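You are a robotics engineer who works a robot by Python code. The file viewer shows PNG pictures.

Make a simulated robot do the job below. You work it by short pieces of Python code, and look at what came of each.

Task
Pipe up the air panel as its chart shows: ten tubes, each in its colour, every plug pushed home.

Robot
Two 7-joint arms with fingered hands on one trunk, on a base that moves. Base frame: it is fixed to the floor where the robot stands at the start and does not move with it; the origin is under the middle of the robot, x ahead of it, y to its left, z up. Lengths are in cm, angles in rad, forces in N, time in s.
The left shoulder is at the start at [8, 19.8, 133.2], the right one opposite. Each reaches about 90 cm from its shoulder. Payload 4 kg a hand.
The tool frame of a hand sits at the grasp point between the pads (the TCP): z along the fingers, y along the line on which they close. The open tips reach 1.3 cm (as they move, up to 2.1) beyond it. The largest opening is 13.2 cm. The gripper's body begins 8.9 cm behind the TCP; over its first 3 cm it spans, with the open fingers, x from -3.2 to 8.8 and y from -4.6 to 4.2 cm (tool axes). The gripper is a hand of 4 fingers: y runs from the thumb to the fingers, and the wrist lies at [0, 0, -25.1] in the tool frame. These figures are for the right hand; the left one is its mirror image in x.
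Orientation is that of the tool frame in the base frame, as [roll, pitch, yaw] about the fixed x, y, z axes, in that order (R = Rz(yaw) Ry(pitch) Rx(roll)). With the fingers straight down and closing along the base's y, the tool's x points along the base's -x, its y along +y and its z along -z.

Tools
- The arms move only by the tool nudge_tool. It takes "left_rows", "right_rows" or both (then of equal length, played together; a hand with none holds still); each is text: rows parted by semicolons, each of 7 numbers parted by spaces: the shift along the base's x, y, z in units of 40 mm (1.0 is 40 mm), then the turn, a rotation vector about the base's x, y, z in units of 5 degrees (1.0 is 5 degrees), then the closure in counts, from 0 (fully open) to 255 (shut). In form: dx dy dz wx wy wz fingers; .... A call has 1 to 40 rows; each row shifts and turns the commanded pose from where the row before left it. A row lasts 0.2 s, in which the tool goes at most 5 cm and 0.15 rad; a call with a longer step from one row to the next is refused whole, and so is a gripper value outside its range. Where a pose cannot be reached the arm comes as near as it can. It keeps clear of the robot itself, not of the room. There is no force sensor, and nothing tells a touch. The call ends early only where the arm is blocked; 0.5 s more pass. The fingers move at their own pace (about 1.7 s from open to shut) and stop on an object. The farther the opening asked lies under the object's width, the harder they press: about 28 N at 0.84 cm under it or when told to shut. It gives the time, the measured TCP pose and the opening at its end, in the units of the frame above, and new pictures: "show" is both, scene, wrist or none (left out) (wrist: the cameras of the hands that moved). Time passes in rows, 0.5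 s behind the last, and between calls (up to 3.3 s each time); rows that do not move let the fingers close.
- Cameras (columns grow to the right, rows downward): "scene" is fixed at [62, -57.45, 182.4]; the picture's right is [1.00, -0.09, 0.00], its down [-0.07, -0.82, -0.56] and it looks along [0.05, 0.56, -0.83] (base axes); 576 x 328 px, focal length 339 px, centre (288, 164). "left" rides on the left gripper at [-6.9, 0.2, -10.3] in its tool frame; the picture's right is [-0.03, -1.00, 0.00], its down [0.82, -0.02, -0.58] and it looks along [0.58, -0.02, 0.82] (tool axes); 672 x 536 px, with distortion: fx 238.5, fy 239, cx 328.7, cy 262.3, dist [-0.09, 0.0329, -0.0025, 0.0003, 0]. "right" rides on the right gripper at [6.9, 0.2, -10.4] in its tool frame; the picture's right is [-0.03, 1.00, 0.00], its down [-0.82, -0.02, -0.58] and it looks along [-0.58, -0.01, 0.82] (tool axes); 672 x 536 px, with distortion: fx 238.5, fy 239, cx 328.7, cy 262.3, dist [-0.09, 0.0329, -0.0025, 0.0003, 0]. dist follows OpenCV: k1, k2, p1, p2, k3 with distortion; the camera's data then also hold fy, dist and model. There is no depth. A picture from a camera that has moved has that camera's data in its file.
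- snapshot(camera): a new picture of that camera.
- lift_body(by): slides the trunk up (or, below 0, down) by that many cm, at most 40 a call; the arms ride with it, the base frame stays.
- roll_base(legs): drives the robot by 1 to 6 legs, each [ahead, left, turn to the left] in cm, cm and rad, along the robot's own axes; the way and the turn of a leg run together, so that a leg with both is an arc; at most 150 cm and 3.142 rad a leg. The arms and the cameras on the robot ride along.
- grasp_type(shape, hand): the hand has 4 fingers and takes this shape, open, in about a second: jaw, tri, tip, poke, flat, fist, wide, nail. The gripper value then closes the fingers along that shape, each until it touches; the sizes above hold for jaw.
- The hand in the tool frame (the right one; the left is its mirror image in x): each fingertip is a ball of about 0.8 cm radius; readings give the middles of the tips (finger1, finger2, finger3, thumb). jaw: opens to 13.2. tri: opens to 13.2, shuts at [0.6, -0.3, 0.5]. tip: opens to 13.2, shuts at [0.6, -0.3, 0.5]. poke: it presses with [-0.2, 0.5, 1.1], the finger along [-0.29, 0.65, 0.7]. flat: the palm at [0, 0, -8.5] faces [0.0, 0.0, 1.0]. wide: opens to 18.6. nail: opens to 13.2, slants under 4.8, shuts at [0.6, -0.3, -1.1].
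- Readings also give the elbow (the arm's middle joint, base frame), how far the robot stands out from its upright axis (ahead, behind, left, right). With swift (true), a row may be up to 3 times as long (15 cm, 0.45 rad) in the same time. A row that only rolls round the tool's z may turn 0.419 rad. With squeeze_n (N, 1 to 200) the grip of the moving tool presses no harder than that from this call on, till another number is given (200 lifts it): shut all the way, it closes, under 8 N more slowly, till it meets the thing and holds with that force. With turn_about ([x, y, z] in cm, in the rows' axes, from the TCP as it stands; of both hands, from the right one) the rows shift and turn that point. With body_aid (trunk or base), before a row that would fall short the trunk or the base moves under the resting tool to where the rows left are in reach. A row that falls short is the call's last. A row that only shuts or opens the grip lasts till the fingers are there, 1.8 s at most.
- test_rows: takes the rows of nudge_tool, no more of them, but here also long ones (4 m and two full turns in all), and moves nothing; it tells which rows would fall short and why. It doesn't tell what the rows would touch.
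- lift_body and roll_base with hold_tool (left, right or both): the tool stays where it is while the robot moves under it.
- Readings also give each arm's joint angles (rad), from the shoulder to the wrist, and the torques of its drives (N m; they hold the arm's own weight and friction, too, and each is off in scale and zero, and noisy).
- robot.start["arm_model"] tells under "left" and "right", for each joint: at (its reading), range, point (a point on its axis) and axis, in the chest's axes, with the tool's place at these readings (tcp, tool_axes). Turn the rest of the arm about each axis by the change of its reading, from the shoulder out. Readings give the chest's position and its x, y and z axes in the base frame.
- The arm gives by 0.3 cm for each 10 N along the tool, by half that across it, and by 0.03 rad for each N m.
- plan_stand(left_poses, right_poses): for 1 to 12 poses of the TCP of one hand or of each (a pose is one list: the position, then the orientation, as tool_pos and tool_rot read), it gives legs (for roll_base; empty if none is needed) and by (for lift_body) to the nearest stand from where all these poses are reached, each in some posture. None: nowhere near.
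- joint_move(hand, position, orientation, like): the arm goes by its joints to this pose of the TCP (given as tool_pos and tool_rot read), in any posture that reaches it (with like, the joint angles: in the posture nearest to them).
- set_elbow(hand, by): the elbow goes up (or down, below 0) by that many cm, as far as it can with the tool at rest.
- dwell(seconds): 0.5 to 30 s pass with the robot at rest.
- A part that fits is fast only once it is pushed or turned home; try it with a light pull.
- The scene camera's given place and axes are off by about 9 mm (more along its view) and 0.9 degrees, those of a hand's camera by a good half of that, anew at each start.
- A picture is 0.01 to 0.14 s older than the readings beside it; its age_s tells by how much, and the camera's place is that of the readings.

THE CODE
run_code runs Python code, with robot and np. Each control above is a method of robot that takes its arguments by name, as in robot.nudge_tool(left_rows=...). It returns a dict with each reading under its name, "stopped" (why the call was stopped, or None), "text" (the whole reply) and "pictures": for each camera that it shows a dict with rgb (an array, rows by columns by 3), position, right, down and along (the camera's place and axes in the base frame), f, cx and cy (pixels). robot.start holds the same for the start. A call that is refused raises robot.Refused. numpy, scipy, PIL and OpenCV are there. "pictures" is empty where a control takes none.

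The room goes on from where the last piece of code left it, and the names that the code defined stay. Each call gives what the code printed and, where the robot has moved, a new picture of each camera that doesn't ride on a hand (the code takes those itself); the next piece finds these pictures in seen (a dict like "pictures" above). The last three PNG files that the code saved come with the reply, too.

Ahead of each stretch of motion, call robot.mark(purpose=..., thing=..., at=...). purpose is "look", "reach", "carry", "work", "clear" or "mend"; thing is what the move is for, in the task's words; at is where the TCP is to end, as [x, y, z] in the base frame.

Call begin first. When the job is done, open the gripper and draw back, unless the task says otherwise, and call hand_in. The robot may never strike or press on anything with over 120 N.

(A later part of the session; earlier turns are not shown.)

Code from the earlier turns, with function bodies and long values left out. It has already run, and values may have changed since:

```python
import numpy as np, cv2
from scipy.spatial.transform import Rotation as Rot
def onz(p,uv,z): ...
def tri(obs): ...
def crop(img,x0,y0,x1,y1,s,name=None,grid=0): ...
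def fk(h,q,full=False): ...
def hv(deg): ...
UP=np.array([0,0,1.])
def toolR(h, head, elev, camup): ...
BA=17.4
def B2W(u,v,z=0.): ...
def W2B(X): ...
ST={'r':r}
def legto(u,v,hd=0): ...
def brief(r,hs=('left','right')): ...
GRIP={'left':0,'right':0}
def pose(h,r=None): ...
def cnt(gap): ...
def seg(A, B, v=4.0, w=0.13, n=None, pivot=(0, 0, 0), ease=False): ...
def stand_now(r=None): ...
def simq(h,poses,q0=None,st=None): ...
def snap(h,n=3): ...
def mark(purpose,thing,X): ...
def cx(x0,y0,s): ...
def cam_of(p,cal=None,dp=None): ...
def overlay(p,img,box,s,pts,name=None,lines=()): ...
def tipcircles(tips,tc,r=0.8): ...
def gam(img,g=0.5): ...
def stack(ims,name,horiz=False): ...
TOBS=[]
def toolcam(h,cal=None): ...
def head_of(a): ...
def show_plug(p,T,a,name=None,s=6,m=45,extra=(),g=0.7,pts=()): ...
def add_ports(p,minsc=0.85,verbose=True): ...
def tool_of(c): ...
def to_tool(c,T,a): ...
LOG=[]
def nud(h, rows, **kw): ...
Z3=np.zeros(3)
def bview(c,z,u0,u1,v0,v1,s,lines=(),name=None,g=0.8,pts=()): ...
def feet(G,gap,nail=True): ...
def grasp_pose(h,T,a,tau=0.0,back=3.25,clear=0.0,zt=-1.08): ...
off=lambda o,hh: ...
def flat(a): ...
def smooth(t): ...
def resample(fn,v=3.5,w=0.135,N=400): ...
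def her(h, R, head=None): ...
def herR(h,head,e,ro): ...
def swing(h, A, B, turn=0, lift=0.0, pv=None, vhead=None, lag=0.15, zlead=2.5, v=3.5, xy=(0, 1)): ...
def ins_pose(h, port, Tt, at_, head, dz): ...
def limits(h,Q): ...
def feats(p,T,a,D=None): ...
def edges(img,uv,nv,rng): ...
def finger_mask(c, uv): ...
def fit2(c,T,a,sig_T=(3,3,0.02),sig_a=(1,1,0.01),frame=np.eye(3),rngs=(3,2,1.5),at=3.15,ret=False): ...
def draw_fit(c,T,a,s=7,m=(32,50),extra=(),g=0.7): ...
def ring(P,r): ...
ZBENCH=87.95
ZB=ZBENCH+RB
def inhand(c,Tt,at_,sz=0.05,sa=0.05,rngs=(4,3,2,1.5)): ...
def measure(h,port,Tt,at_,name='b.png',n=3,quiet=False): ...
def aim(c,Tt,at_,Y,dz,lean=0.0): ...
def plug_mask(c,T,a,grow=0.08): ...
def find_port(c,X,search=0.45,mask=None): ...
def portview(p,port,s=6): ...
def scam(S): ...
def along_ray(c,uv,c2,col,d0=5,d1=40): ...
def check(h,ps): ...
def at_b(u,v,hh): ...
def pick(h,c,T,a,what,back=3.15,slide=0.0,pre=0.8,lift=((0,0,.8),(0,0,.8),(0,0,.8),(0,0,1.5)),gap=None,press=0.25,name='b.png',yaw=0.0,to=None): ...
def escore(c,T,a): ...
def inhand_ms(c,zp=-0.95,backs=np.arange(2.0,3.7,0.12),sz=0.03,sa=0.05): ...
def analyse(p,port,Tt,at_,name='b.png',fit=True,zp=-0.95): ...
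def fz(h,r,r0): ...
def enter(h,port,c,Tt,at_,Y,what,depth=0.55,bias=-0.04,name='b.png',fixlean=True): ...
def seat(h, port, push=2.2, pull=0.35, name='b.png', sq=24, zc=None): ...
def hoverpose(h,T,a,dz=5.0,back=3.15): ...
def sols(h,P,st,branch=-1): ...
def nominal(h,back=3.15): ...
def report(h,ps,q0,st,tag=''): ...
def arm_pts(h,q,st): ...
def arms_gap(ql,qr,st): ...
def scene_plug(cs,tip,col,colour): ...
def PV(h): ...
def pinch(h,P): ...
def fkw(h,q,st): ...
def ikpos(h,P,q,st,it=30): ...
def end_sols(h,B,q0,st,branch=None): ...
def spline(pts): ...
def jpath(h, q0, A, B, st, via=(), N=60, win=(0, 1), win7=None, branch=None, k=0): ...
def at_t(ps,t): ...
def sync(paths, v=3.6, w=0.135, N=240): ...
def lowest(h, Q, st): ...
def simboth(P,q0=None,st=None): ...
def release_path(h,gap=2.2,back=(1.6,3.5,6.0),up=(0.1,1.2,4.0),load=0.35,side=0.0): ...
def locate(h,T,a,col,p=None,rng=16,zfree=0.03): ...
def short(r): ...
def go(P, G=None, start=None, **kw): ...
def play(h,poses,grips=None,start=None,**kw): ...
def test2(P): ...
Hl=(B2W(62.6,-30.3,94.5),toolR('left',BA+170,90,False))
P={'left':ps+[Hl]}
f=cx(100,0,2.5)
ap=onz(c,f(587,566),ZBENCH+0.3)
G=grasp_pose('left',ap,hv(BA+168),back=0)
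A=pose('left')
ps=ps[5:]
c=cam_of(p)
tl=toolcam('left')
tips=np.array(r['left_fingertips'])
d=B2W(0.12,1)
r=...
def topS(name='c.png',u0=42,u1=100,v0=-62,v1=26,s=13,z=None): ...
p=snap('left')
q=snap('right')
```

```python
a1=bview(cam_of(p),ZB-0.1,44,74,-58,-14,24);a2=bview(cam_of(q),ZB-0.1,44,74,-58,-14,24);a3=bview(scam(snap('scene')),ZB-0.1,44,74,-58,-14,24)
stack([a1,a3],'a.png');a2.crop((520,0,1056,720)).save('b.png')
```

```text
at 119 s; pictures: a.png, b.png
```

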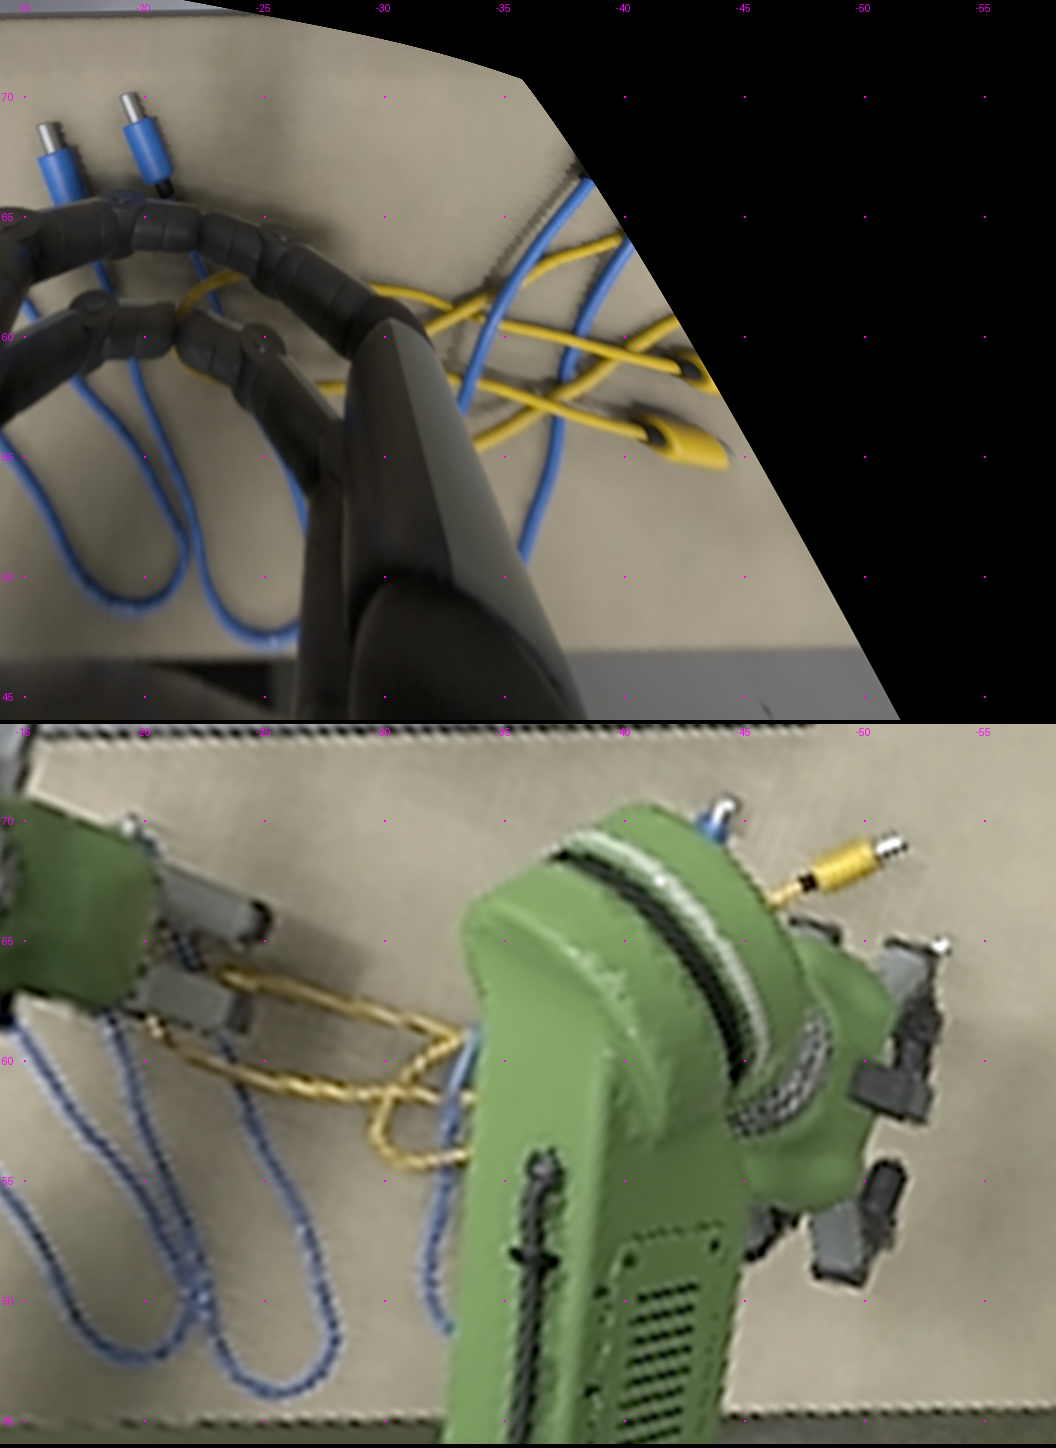

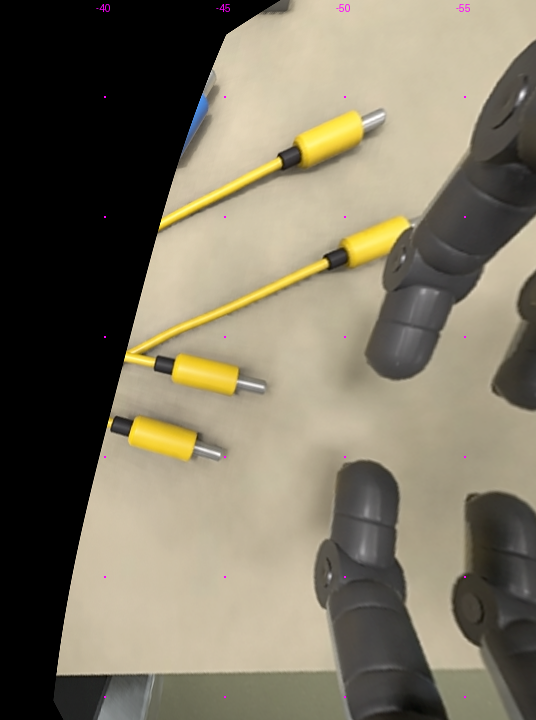

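```python
def dense(h,A,B,via=(),N=40,win=(0,1)):
    f=spline([pinch(h,A)]+list(via)+[pinch(h,B)]);rv=Rot.from_matrix(B[1]@A[1].T).as_rotvec();out=[]
    for t in np.linspace(0,1,N+1):
        R=Rot.from_rotvec(rv*np.clip((t-win[0])/(win[1]-win[0]),0,1)).as_matrix()@A[1];out.append((f(t)-R@PV(h),R))
    return out
def moved(P,d): return (P[0]+d,P[1])
Al,Ar=pose('left'),pose('right')
Bl=(B2W(63,-40,116),Al[1]);Br=(B2W(60,-62,96),Ar[1])
P=sync({'left':dense('left',Al,Bl,[B2W(61.6,-24.5,98),B2W(61.2,-31,106),B2W(61,-38,111.5)]),'right':dense('right',Ar,Br)},v=2.6);simboth(P)
if test2(P):
    mark('carry','yellow tube out of the heap',Bl[0]);r=go(P)
    S=snap('scene');crop(S['rgb'],215,130,385,310,6,'a.png');p=snap('left');q=snap('right');stack([crop(p['rgb'],100,0,572,400,1.4),crop(q['rgb'],100,0,572,400,1.4)],'b.png',True)
```

```text
left 13 err 0.00 end [-0.79  0.68  1.26  0.13  1.84  2.86 -2.28] margin [1.07 1.01 0.27 0.1  0.67 0.   0.66] minJ6 2.46 step 0.10
    over bench, panel [ 4.3 99. ]
 right 13 err 0.02 end [ 0.54 -0.26  1.23  1.07  1.21 -2.78  0.9 ] margin [1.33 0.57 0.39 1.03 1.65 0.09 1.95] minJ6 2.69 step 0.03
    over bench, panel [ 5.1 99. ]
  arms gap min 8.1 at 11, end 8.5; plugs apart max 31.4
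['every row is in reach']
left t 122.6 at [ 63.24 -40.04 115.91] err [ 0.24 -0.04 -0.09] 0.1 deg gap 0.01 q [-0.79  0.68  1.24  0.16  1.82  2.88 -2.31]
right t 122.6 at [ 60.08 -61.86  96.56] err [0.08 0.14 0.56] 0.1 deg gap 2.35 q [ 0.54 -0.29  1.31  1.    1.16 -2.71  0.85]
at 125 s; pictures: scene, a.png, b.png
```

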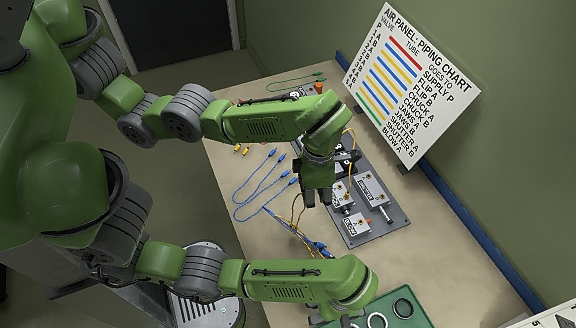

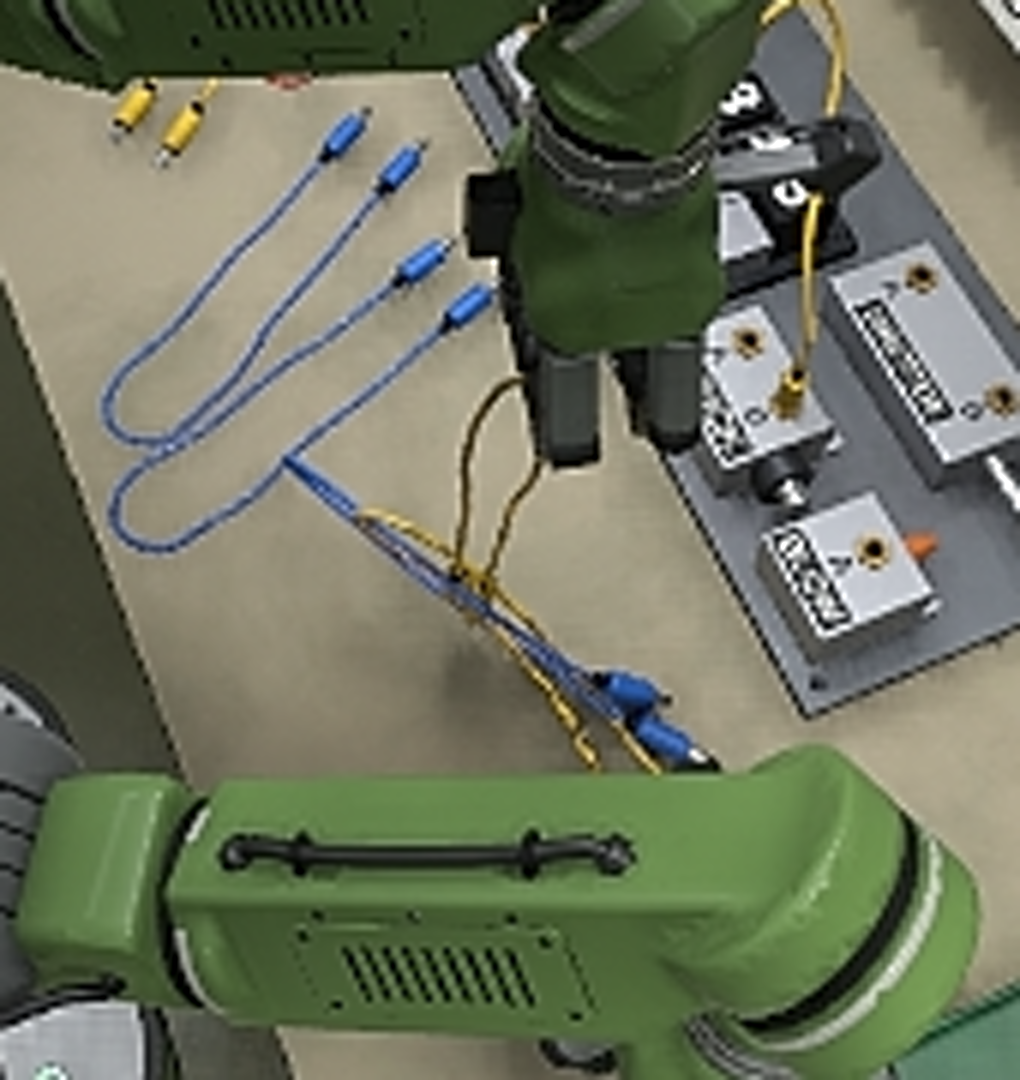

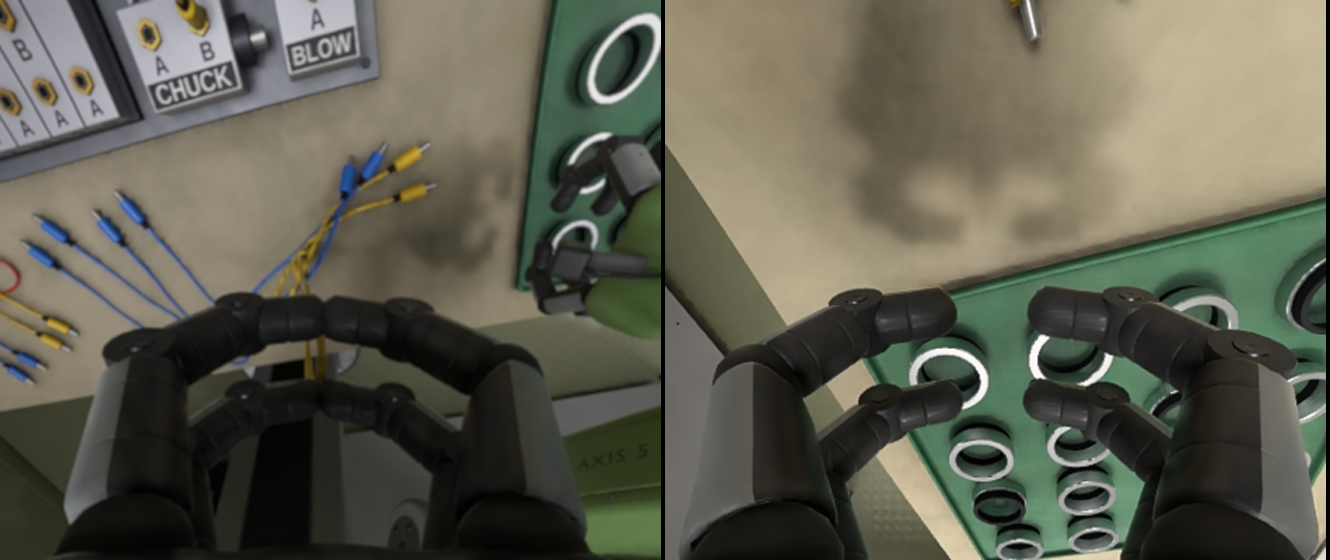

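```python
p=snap('left',5);c=cam_of(p)
crop(gam(p['rgb'],.8),255,85,425,235,7,'a.png',grid=20)
bview(c,ZB,56,75,-56,-33,36,name='b.png')
cs=scam(S);f=cx(215,130,6);g=cx(100,0,1.4)
print('snag',[W2B(tri([(cs,np.array(f(470,585))),(c,np.array(g(303,258)))])[0])])
```

```text
snag [array([ 60.7 , -37.64,  93.49])]
at 127 s; pictures: a.png, b.png
```

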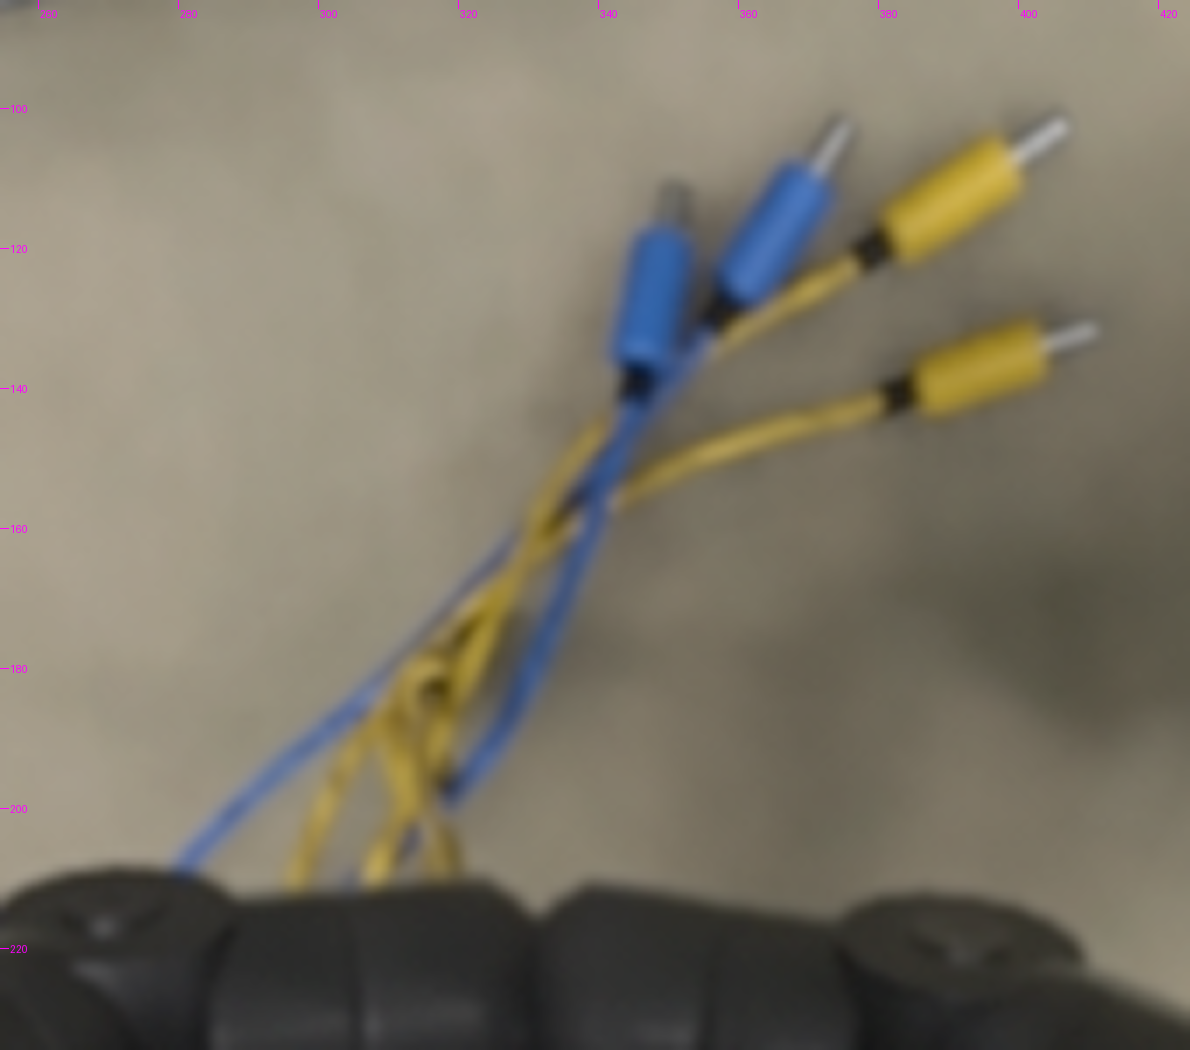

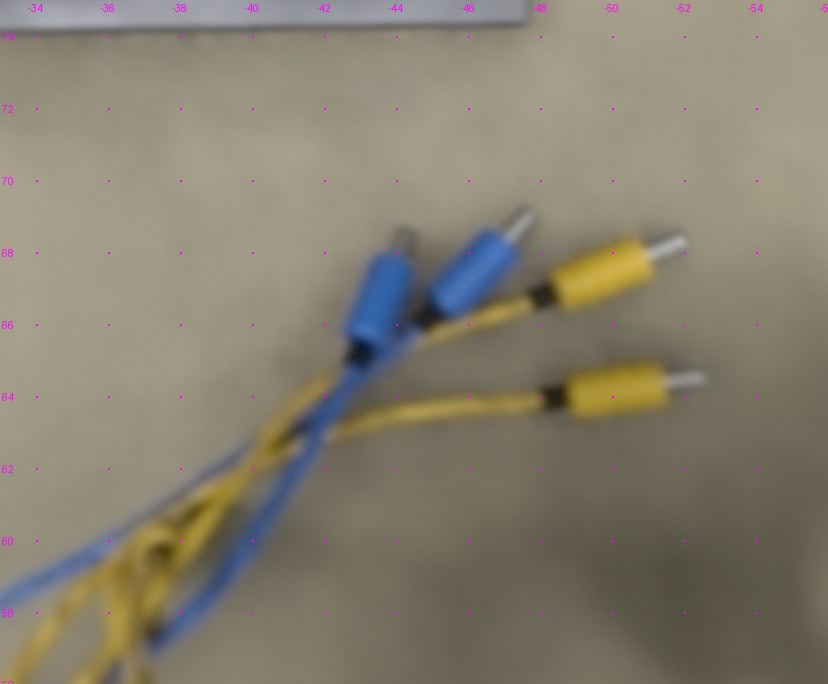

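```python
Rr=toolR('right',BA+112,42,True);Pp=B2W(64.6,-45.5,94.5);Br=(Pp-Rr@PV('right'),Rr)
P=sync({'right':dense('right',pose('right'),Br)});P['right'].append(Br);simboth(P)
if test2(P):
    mark('mend','snagged tubes',Br[0]);r=go(P,{'right':cnt(3.6)})
    q=snap('right');p=snap('left');cr,cl=cam_of(q),cam_of(p)
    crop(gam(q['rgb'],.8),150,60,522,400,3,'a.png',grid=20);crop(gam(p['rgb'],.8),255,85,425,235,6,'b.png',grid=20)
```

```text
right 9 err 0.00 end [ 0.41  0.14  1.27  0.07  1.93 -2.86  0.64] margin [1.34 0.86 0.19 0.04 0.93 0.   2.15] minJ6 2.75 step 0.13
    over bench, panel [ 5.6 99. ]
  arms gap min 5.1 at 7, end 5.1
['every row is in reach']
right t 131.4 at [ 63.76 -43.56  95.14] err [-0.11  0.13 -0.03] 0.5 deg gap 3.53 q [ 0.41  0.13  1.32  0.04  1.91 -2.84  0.62]
at 132 s; pictures: scene, a.png, b.png
```

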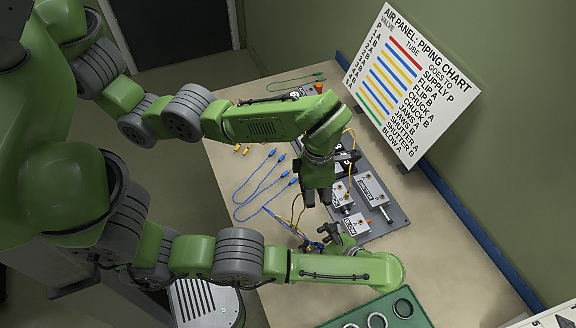

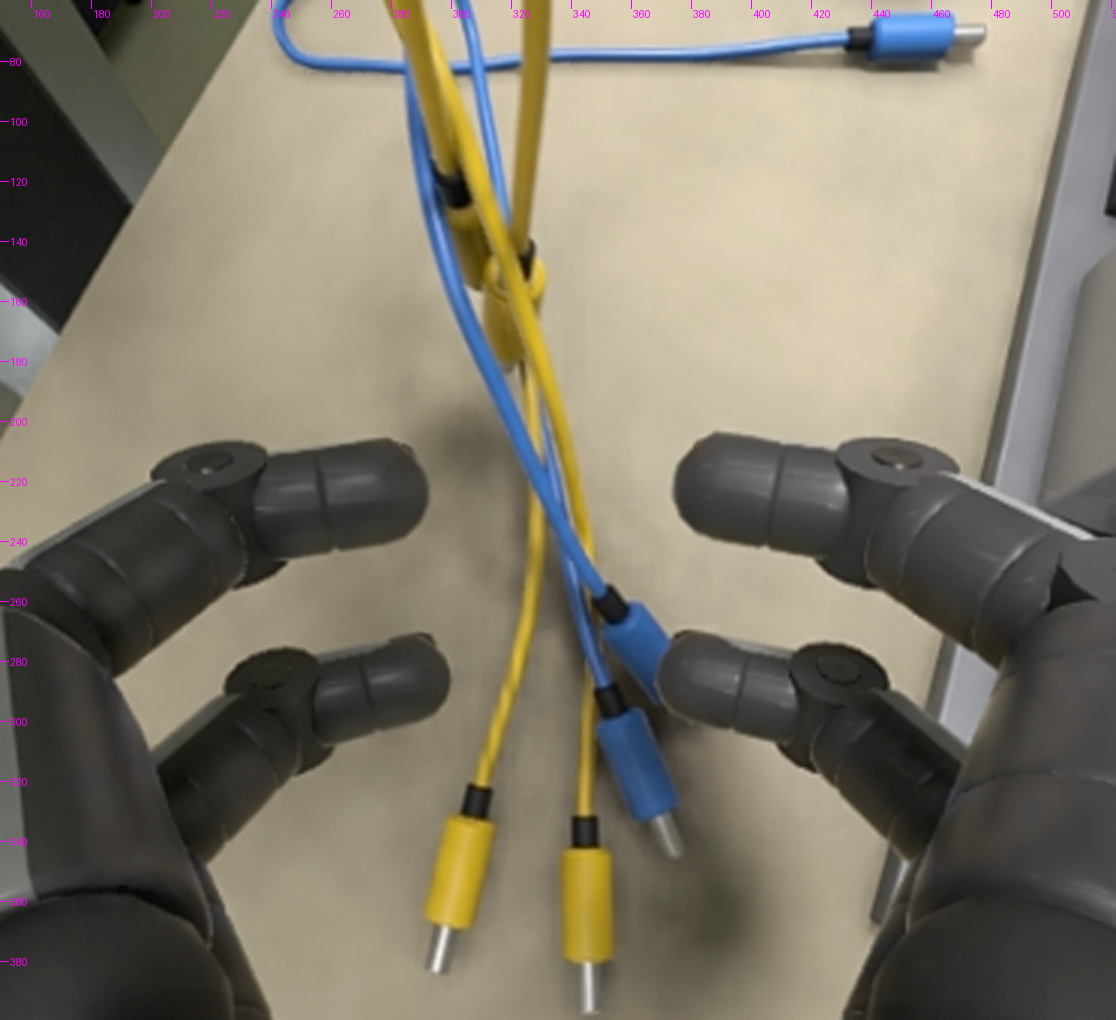

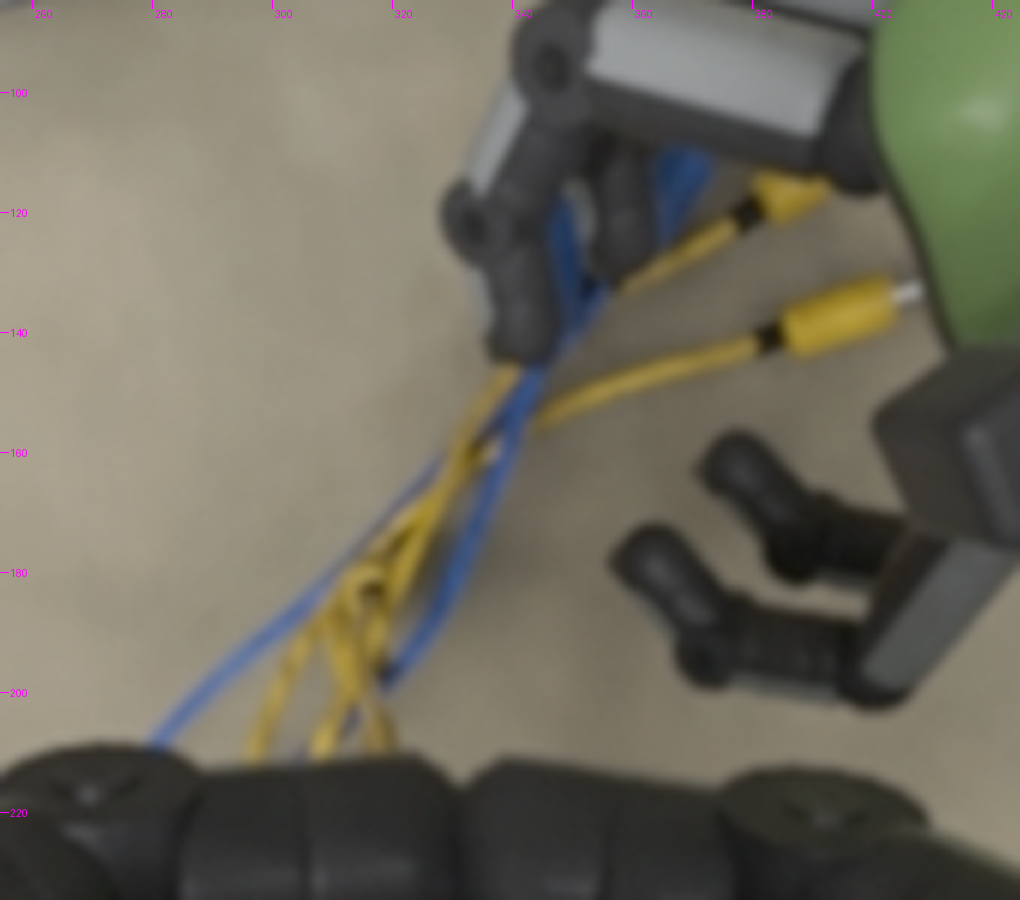

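```python
Al,Ar=pose('left'),pose('right');Pp=B2W(63.1,-41.8,90.0);Br=(Pp-Rr@PV('right'),Rr)
pr=[Ar]+seg(Ar,moved(Br,UP*5),n=2)+seg(moved(Br,UP*5),Br,n=4);n=len(pr)
pl=[Al]*n+seg(Al,moved(Al,UP*4+B2W(-1,3)),n=4);pr+=[Br]*4
P={'left':pl,'right':pr};simboth(P)
if test2(P):
    r=go(P,{'right':cnt(0.15)});print(r['left_fingertips'])
    q=snap('right');p=snap('left');S=snap('scene')
    stack([crop(gam(q['rgb'],.8),200,0,472,400,2),crop(gam(p['rgb'],.8),230,60,430,300,3.3)],'a.png',True)
```

```text
left 11 err 1.75 end [-0.76  0.59  1.5   0.03  1.84  2.86 -2.32] margin [1.08 1.49 0.16 0.   1.02 0.   0.68] minJ6 2.86 step 0.07
    over bench, panel [28. 99.]
 right 11 err 0.01 end [ 0.35 -0.    1.2   0.27  1.8  -2.69  0.53] margin [1.46 1.12 0.21 0.02 0.96 0.04 2.36] minJ6 2.69 step 0.08
    over bench, panel [ 1.1 99. ]
  arms gap min 3.7 at 2, end 10.1; plugs apart max 31.5
['left hand would fall short: row 10, 11 (row 10: joint 4, 6 at its end (1 is at the shoulder); short by 1.5 cm and 0.0 rad; the last pose is in reach with the trunk moved by 5.0 cm; with body_aid the robot looks for a place from which the rows are in reach)']
at 134 s; pictures: scene
```

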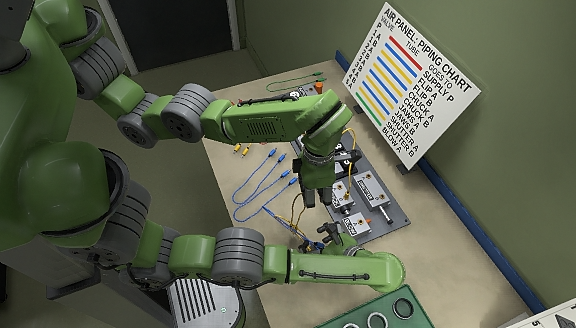

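```python
def tilted(h,P,head,deg,d=np.zeros(3)):
    R=Rot.from_rotvec(-hv(head+90)*np.radians(deg)).as_matrix()@P[1];return pinch(h,P)+d-R@PV(h),R
pl=[Al]*n+seg(Al,tilted('left',Al,BA-45,18,UP*4+B2W(0,2.5)),n=4,pivot=PV('left'))
P={'left':pl,'right':pr};simboth(P)
if test2(P):
    r=go(P,{'right':cnt(0.15)});print(r['left_fingertips'])
    q=snap('right');p=snap('left');S=snap('scene')
    stack([crop(gam(q['rgb'],.8),200,0,472,400,2),crop(gam(p['rgb'],.8),230,60,430,300,3.3)],'a.png',True)
```

```text
left 11 err 0.01 end [-0.75  0.3   1.51  0.55  1.92  2.79 -2.25] margin [1.08 1.45 0.15 0.12 0.94 0.   0.71] minJ6 2.79 step 0.12
    over bench, panel [28. 99.]
 right 11 err 0.01 end [ 0.35 -0.    1.2   0.27  1.8  -2.69  0.53] margin [1.46 1.12 0.21 0.02 0.96 0.04 2.36] minJ6 2.69 step 0.08
    over bench, panel [ 1.1 99. ]
  arms gap min 3.7 at 2, end 11.3; plugs apart max 31.3
['every row is in reach']
left t 140.6 at [ 63.32 -37.97 120.29] err [-0.07 -0.27 -0.16] 0.2 deg gap 0.01 q [-0.76  0.3   1.54  0.5   1.96  2.74 -2.21]
right t 140.6 at [ 62.36 -40.26  90.5 ] err [-0.01 -0.27 -0.17] 0.3 deg gap 0.01 q [ 0.36 -0.    1.21  0.27  1.82 -2.72  0.55]
[[-1.9, 0.54, -0.93], [1.77, 0.76, -0.91], [1.82, -0.68, -0.87], [-1.79, -0.7, -0.94]]
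at 142 s; pictures: scene, a.png
```

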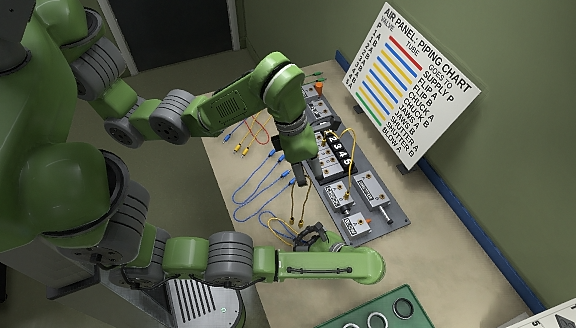

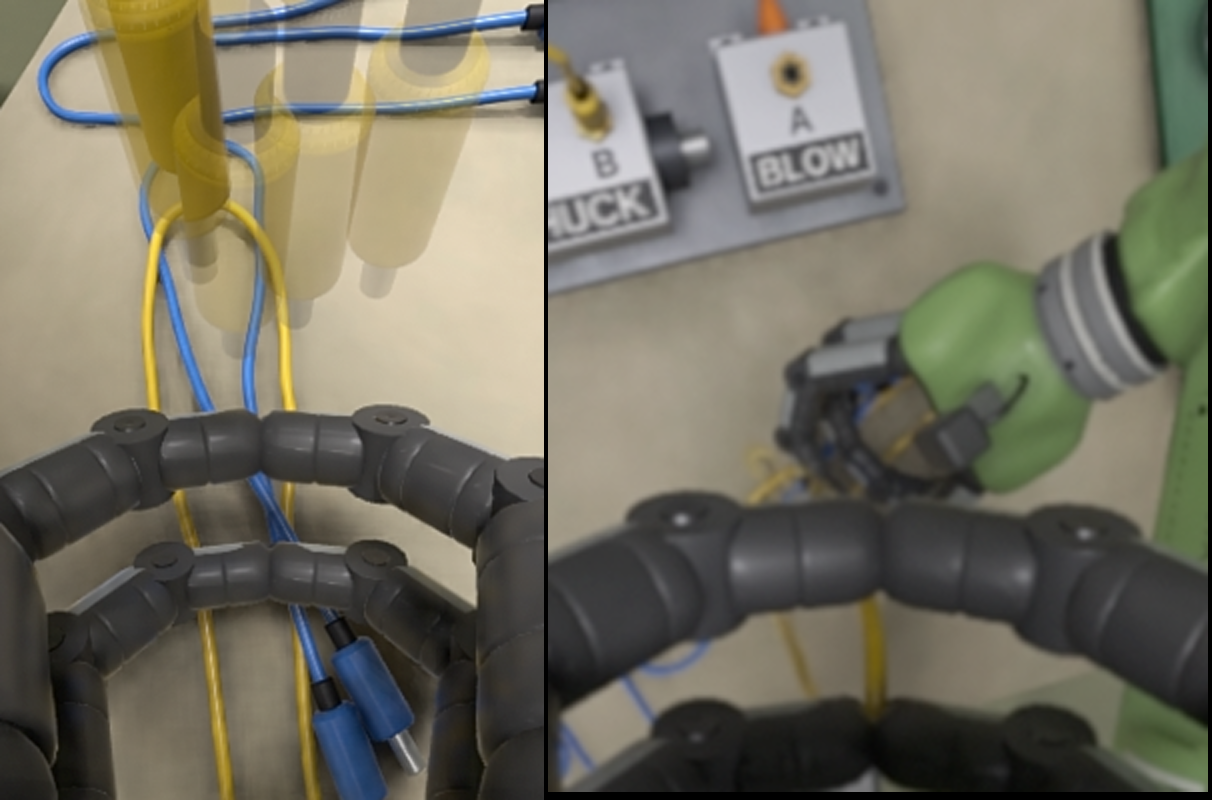

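```python
Al,Ar=pose('left'),pose('right');st=stand_now();ql,qr=[np.array(ST['r'][h+'_joint angles']) for h in('left','right')]
p=snap('left',1);S=snap('scene',1);cs=scam(S);crop(S['rgb'],270,170,340,250,9,'a.png',grid=10)
Rv=toolR('right',BA-100,90,False);Br=(B2W(60,-73,99),Rv)
dr=jpath('right',qr,Ar,Br,st,via=[B2W(64,-46,93.5),B2W(64,-58,98)],win=(0.25,1))
Rl=toolR('left',BA+170,90,False);L1_=tilted('left',(B2W(53.5,-50,116)-Rl@PV('left'),Rl),BA-55,14)
P1=sync({'right':dr,'left':[Al]*20+dense('left',Al,L1_)},v=2.4)
qe=simboth(P1);print(test2(P1))
```

```text
right 15 err 0.00 end [ 0.74  0.05  1.16  0.8   1.16 -2.71  0.59] margin [1.12 1.07 0.21 0.23 1.01 0.1  2.34] minJ6 2.71 step 0.08
    over bench, panel [ 2.6 99. ]
 left 15 err 0.00 end [-1.03  0.53  1.11  0.6   2.02  2.65 -1.84] margin [0.84 1.45 0.12 0.47 0.84 0.13 0.8 ] minJ6 2.65 step 0.05
    over bench, panel [26.8 99. ]
  arms gap min 1.8 at 14, end 1.8; plugs apart max 30.1
['every row is in reach']
True
at 147 s; pictures: scene, a.png
```

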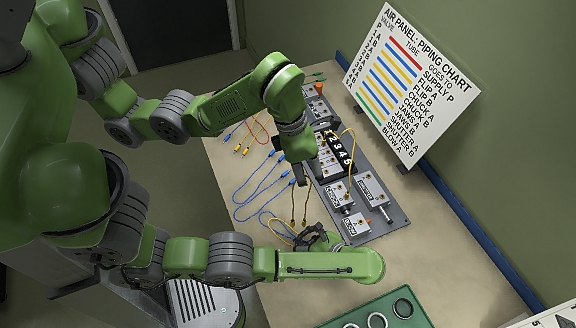

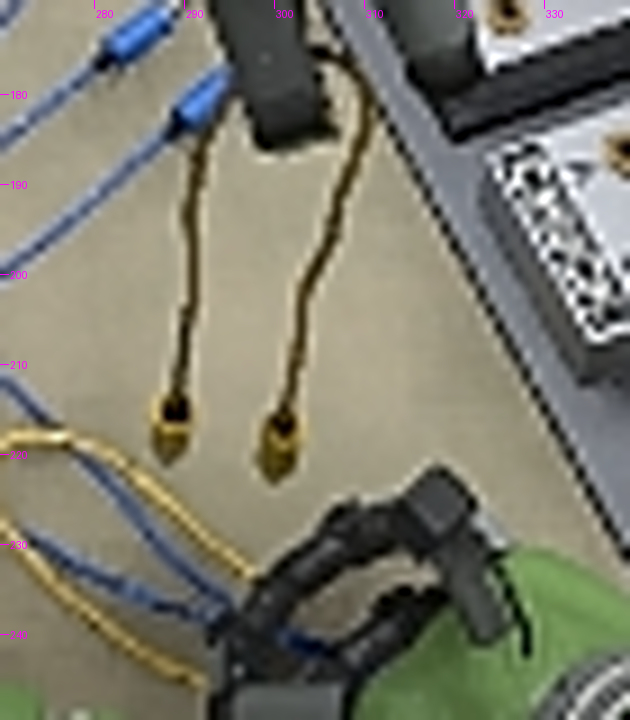

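```python
Br=(B2W(59,-77,99),Rv)
dr=jpath('right',qr,Ar,Br,st,via=[B2W(64,-46,93.5),B2W(64,-60,98)],win=(0.25,1))
L1_=tilted('left',(B2W(54,-53,118)-Rl@PV('left'),Rl),BA-55,18)
P1=sync({'right':dr,'left':[Al]*20+dense('left',Al,L1_)},v=2.2)
for k in range(3):
    for h in P1: P1[h].append(P1[h][-1])
Rl2=toolR('left',BA+182,90,False);L2_=(B2W(54,-28.5,90.3)-Rl2@PV('left'),Rl2)
via=[B2W(54,-53,114.3)]+[B2W(54,-53+25.3*np.sin(t),88.5+25.3*np.cos(t)) for t in np.radians([12,30,50,70])]
P2=sync({'left':dense('left',L1_,L2_,via,win=(0.1,0.7))},v=2.8)
P={'left':P1['left']+P2['left'],'right':P1['right']+[Br]*len(P2['left'])};simboth(P)
if test2(P):
    mark('carry','yellow tube to clear bench',L2_[0]);r=go(P,{'right':cnt(2.3)})
    p=snap('left');crop(gam(p['rgb'],.8),150,60,672,400,2,'a.png');cs=topS(u0=42,u1=76,v0=-64,v1=-10,s=18)
```

```text
left 38 err 0.01 end [-0.72 -0.24  1.03  1.12  2.2   2.45 -1.76] margin [0.82 0.88 0.12 0.47 0.66 0.05 0.8 ] minJ6 2.45 step 0.11
    over bench, panel [ 1.4 99. ]
 right 38 err 0.00 end [ 0.82  0.17  1.04  0.8   1.14 -2.69  0.5 ] margin [1.05 1.1  0.25 0.23 1.01 0.1  2.38] minJ6 2.69 step 0.07
    over bench, panel [ 2.4 99. ]
  arms gap min 2.1 at 22, end 19.0; plugs apart max 51.4
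['every row is in reach']
left t 158.1 at [ 55.8  -28.38  89.69] err [-0.    0.05  0.39] 0.2 deg gap 0.01 q [-0.72 -0.3   1.17  0.98  2.27  2.35 -1.69]
right t 158.1 at [ 58.83 -77.03  98.86] err [-0.17 -0.03 -0.14] 0.3 deg gap 2.22 q [ 0.82  0.12  1.21  0.6   0.98 -2.5   0.34]
at 159 s; pictures: scene, a.png, c.png
```

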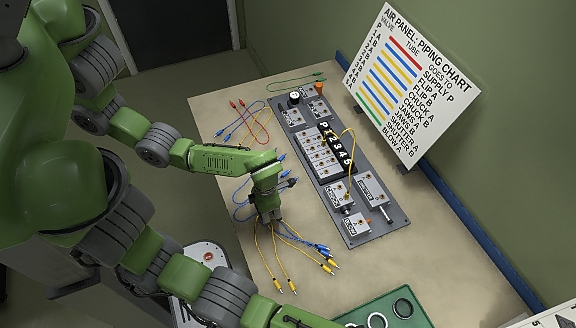

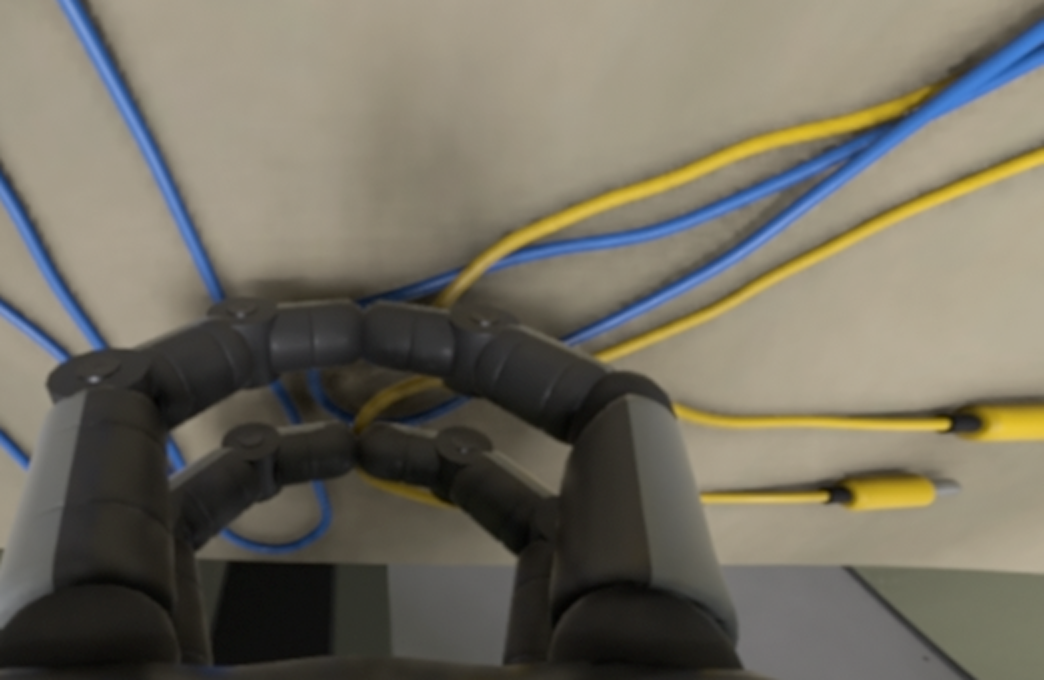

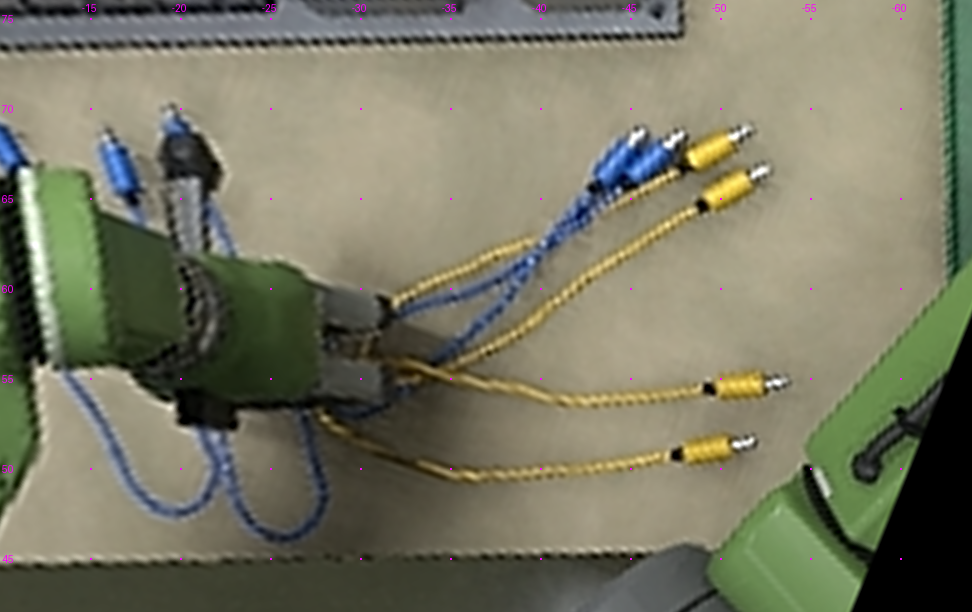

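```python
Yc1=(B2W(54.8,-53.9,ZB),hv(BA-86));Yc2=(B2W(51.5,-52.0,ZB),hv(BA-82))
Al,Ar=pose('left'),pose('right');Hr=hoverpose('right',*Yc1,dz=4.5);Hl=hoverpose('left',*Yc2,dz=7);Wl=moved(Hl,B2W(1,19))
dl=[Al]*5+dense('left',Al,Wl,[pinch('left',Al)+UP*3.5+B2W(0,.3)],win=(0.35,1))
P=sync({'left':dl,'right':dense('right',Ar,Hr,[B2W(56,-62,96.5)])});[P[h].append(P[h][-1]) for h in P];P['left'][0]=Al;simboth(P)
if test2(P):
    mark('reach','yellow tube for 3B and JAWS B',Hr[0]-UP*4.5);r=go(P,{'left':cnt(2.2)})
    c,T,a=locate('right',*Yc1,'y');G=grasp_pose('right',T,flat(a))
    bview(c,ZB-0.1,46,64,-60,-38,36,feet(G,2.2)+[[T,T-4.6*a]],'a.png')
```

```text
left 17 err 0.02 end [-0.78 -0.34  1.12  1.28  1.87  2.84 -0.35] margin [1.08 0.8  0.4  0.93 0.59 0.03 1.26] minJ6 2.35 step 0.11
    over bench, panel [ 1.7 99. ]
 right 17 err 0.00 end [ 0.26 -0.87  1.5   1.24  0.9  -2.39  0.57] margin [1.09 0.28 0.12 0.63 1.85 0.32 2.43] minJ6 2.39 step 0.16
    over bench, panel [ 4.2 99. ]
  arms gap min 7.0 at 15, end 7.0; plugs apart max 47.8
['every row is in reach']
!! stopped in row 17 (right hand): the arm was blocked; the commanded pose is now the measured one []
Traceback (most recent call last):
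  File "code89", line 7, in <module>
    mark('reach','yellow tube for 3B and JAWS B',Hr[0]-UP*4.5);r=go(P,{'left':cnt(2.2)})
                                                                 ~~^^^^^^^^^^^^^^^^^^^^^
  File "code77", line 9, in go
    if r['stopped'] or short(r): print('!!',r['stopped'],short(r));raise RuntimeError('move ended early')
                                                                   ^^^^^^^^^^^^^^^^^^^^^^^^^^^^^^^^^^^^^^
RuntimeError: move ended early
at 165 s; pictures: scene
```

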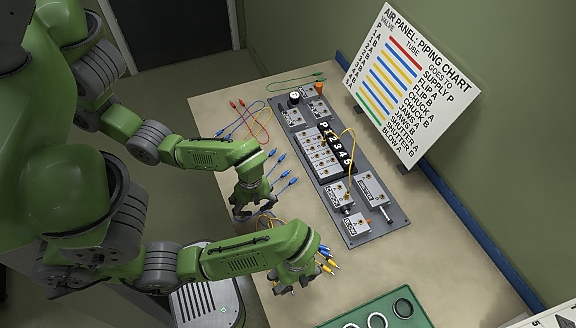

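```python
r=ST['r'];GRIP['left']=cnt(2.2);brief(r);print(r['right_joint torques'],r['left_joint torques'],W2B(r['right_elbow']),W2B(Hr[0]),r['stands out'])
print(np.round(simq('right',P['right'],LOG[-2]['right_joint angles'])[0][-6:],2))
st=stand_now();x,R,Pj,Ax=fk('right',np.array(r['right_joint angles']),True);print(Pj[:4])
S=snap('scene');crop(S['rgb'],0,120,340,328,3.5,'a.png')
```

```text
t 165.1 stopped stopped in row 17 (right hand): the arm was blocked; the commanded pose is now the measured one base [22.47, -15.37, 0.305] chest z 133.04
left B [ 52.33 -27.48  94.27] rot [-3.138, 0.003, -1.29] gap 2.22 q [-0.77 -0.46  1.36  1.09  2.05  2.62 -0.34]
right B [ 55.09 -50.5   93.05] rot [3.136, 0.003, 1.933] gap 2.22 q [ 0.3  -0.76  1.4   1.32  1.03 -2.57  0.68]
[-0.06, 4.08, 12.09, 5.52, 0.16, -0.06, 0.02] [1.71, 9.81, 12.06, 6.08, -0.06, 0.05, -0.01] [ 26.73 -41.66 109.54] [ 54.45 -48.96  92.17] [45.0, 27.5, 33.3, 35.1]
[[ 0.4  -0.78  1.57  1.13  0.97 -2.48  0.55]
 [ 0.37 -0.81  1.57  1.16  0.96 -2.47  0.56]
 [ 0.33 -0.84  1.56  1.19  0.95 -2.45  0.57]
 [ 0.29 -0.86  1.55  1.21  0.93 -2.43  0.58]
 [ 0.26 -0.89  1.54  1.23  0.92 -2.42  0.6 ]
 [ 0.26 -0.89  1.54  1.23  0.92 -2.42  0.6 ]]
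[[  7.88 -19.76  10.02]
 [  7.89 -19.76   0.02]
 [ -3.11 -16.36 -12.21]
 [  9.32 -20.19 -23.42]]
at 165 s; pictures: a.png
```

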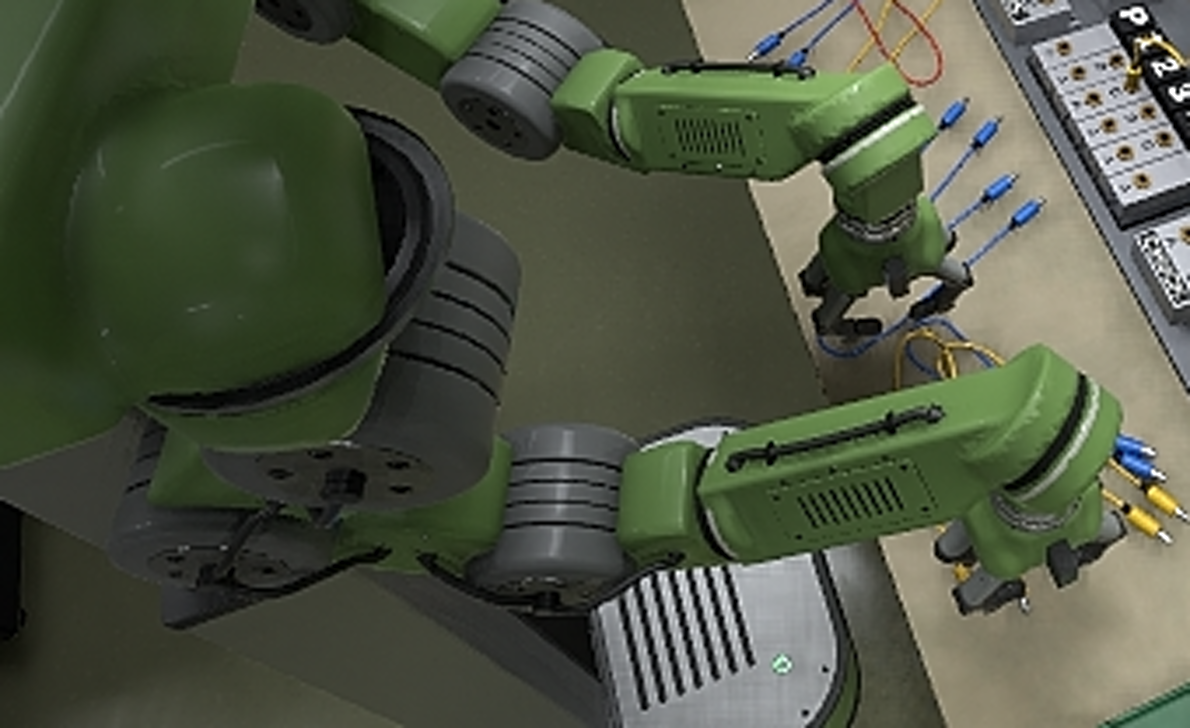

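```python
mark('reach','yellow tube for 3B and JAWS B',Hr[0]-UP*4.5)
r=robot.roll_base(legs=[legto(11,-22)],hold_tool='both');brief(r);print(short(r))
c,T,a=locate('right',*Yc1,'y');G=grasp_pose('right',T,flat(a))
bview(c,ZB-0.1,46,64,-60,-38,36,feet(G,2.2)+[[T,T-4.6*a]],'a.png')
```

```text
t 167.0 stopped None base [17.28, -17.43, 0.309] chest z 133.09
left B [ 52.55 -27.37  94.07] rot [-3.138, 0.003, -1.292] gap 2.22 q [-0.66 -0.27  1.28  0.95  2.1   2.57 -0.41]
right B [ 55.13 -50.5   92.93] rot [3.138, 0.003, 1.933] gap 2.22 q [ 0.24 -0.52  1.37  1.09  1.   -2.53  0.71]
[]
right plug tip [ 53.98 -53.27  88.59] head -92.4 [ 0.56  0.3  -0.33  0.22 -0.2   0.03]
at 167 s; pictures: scene, a.png
```

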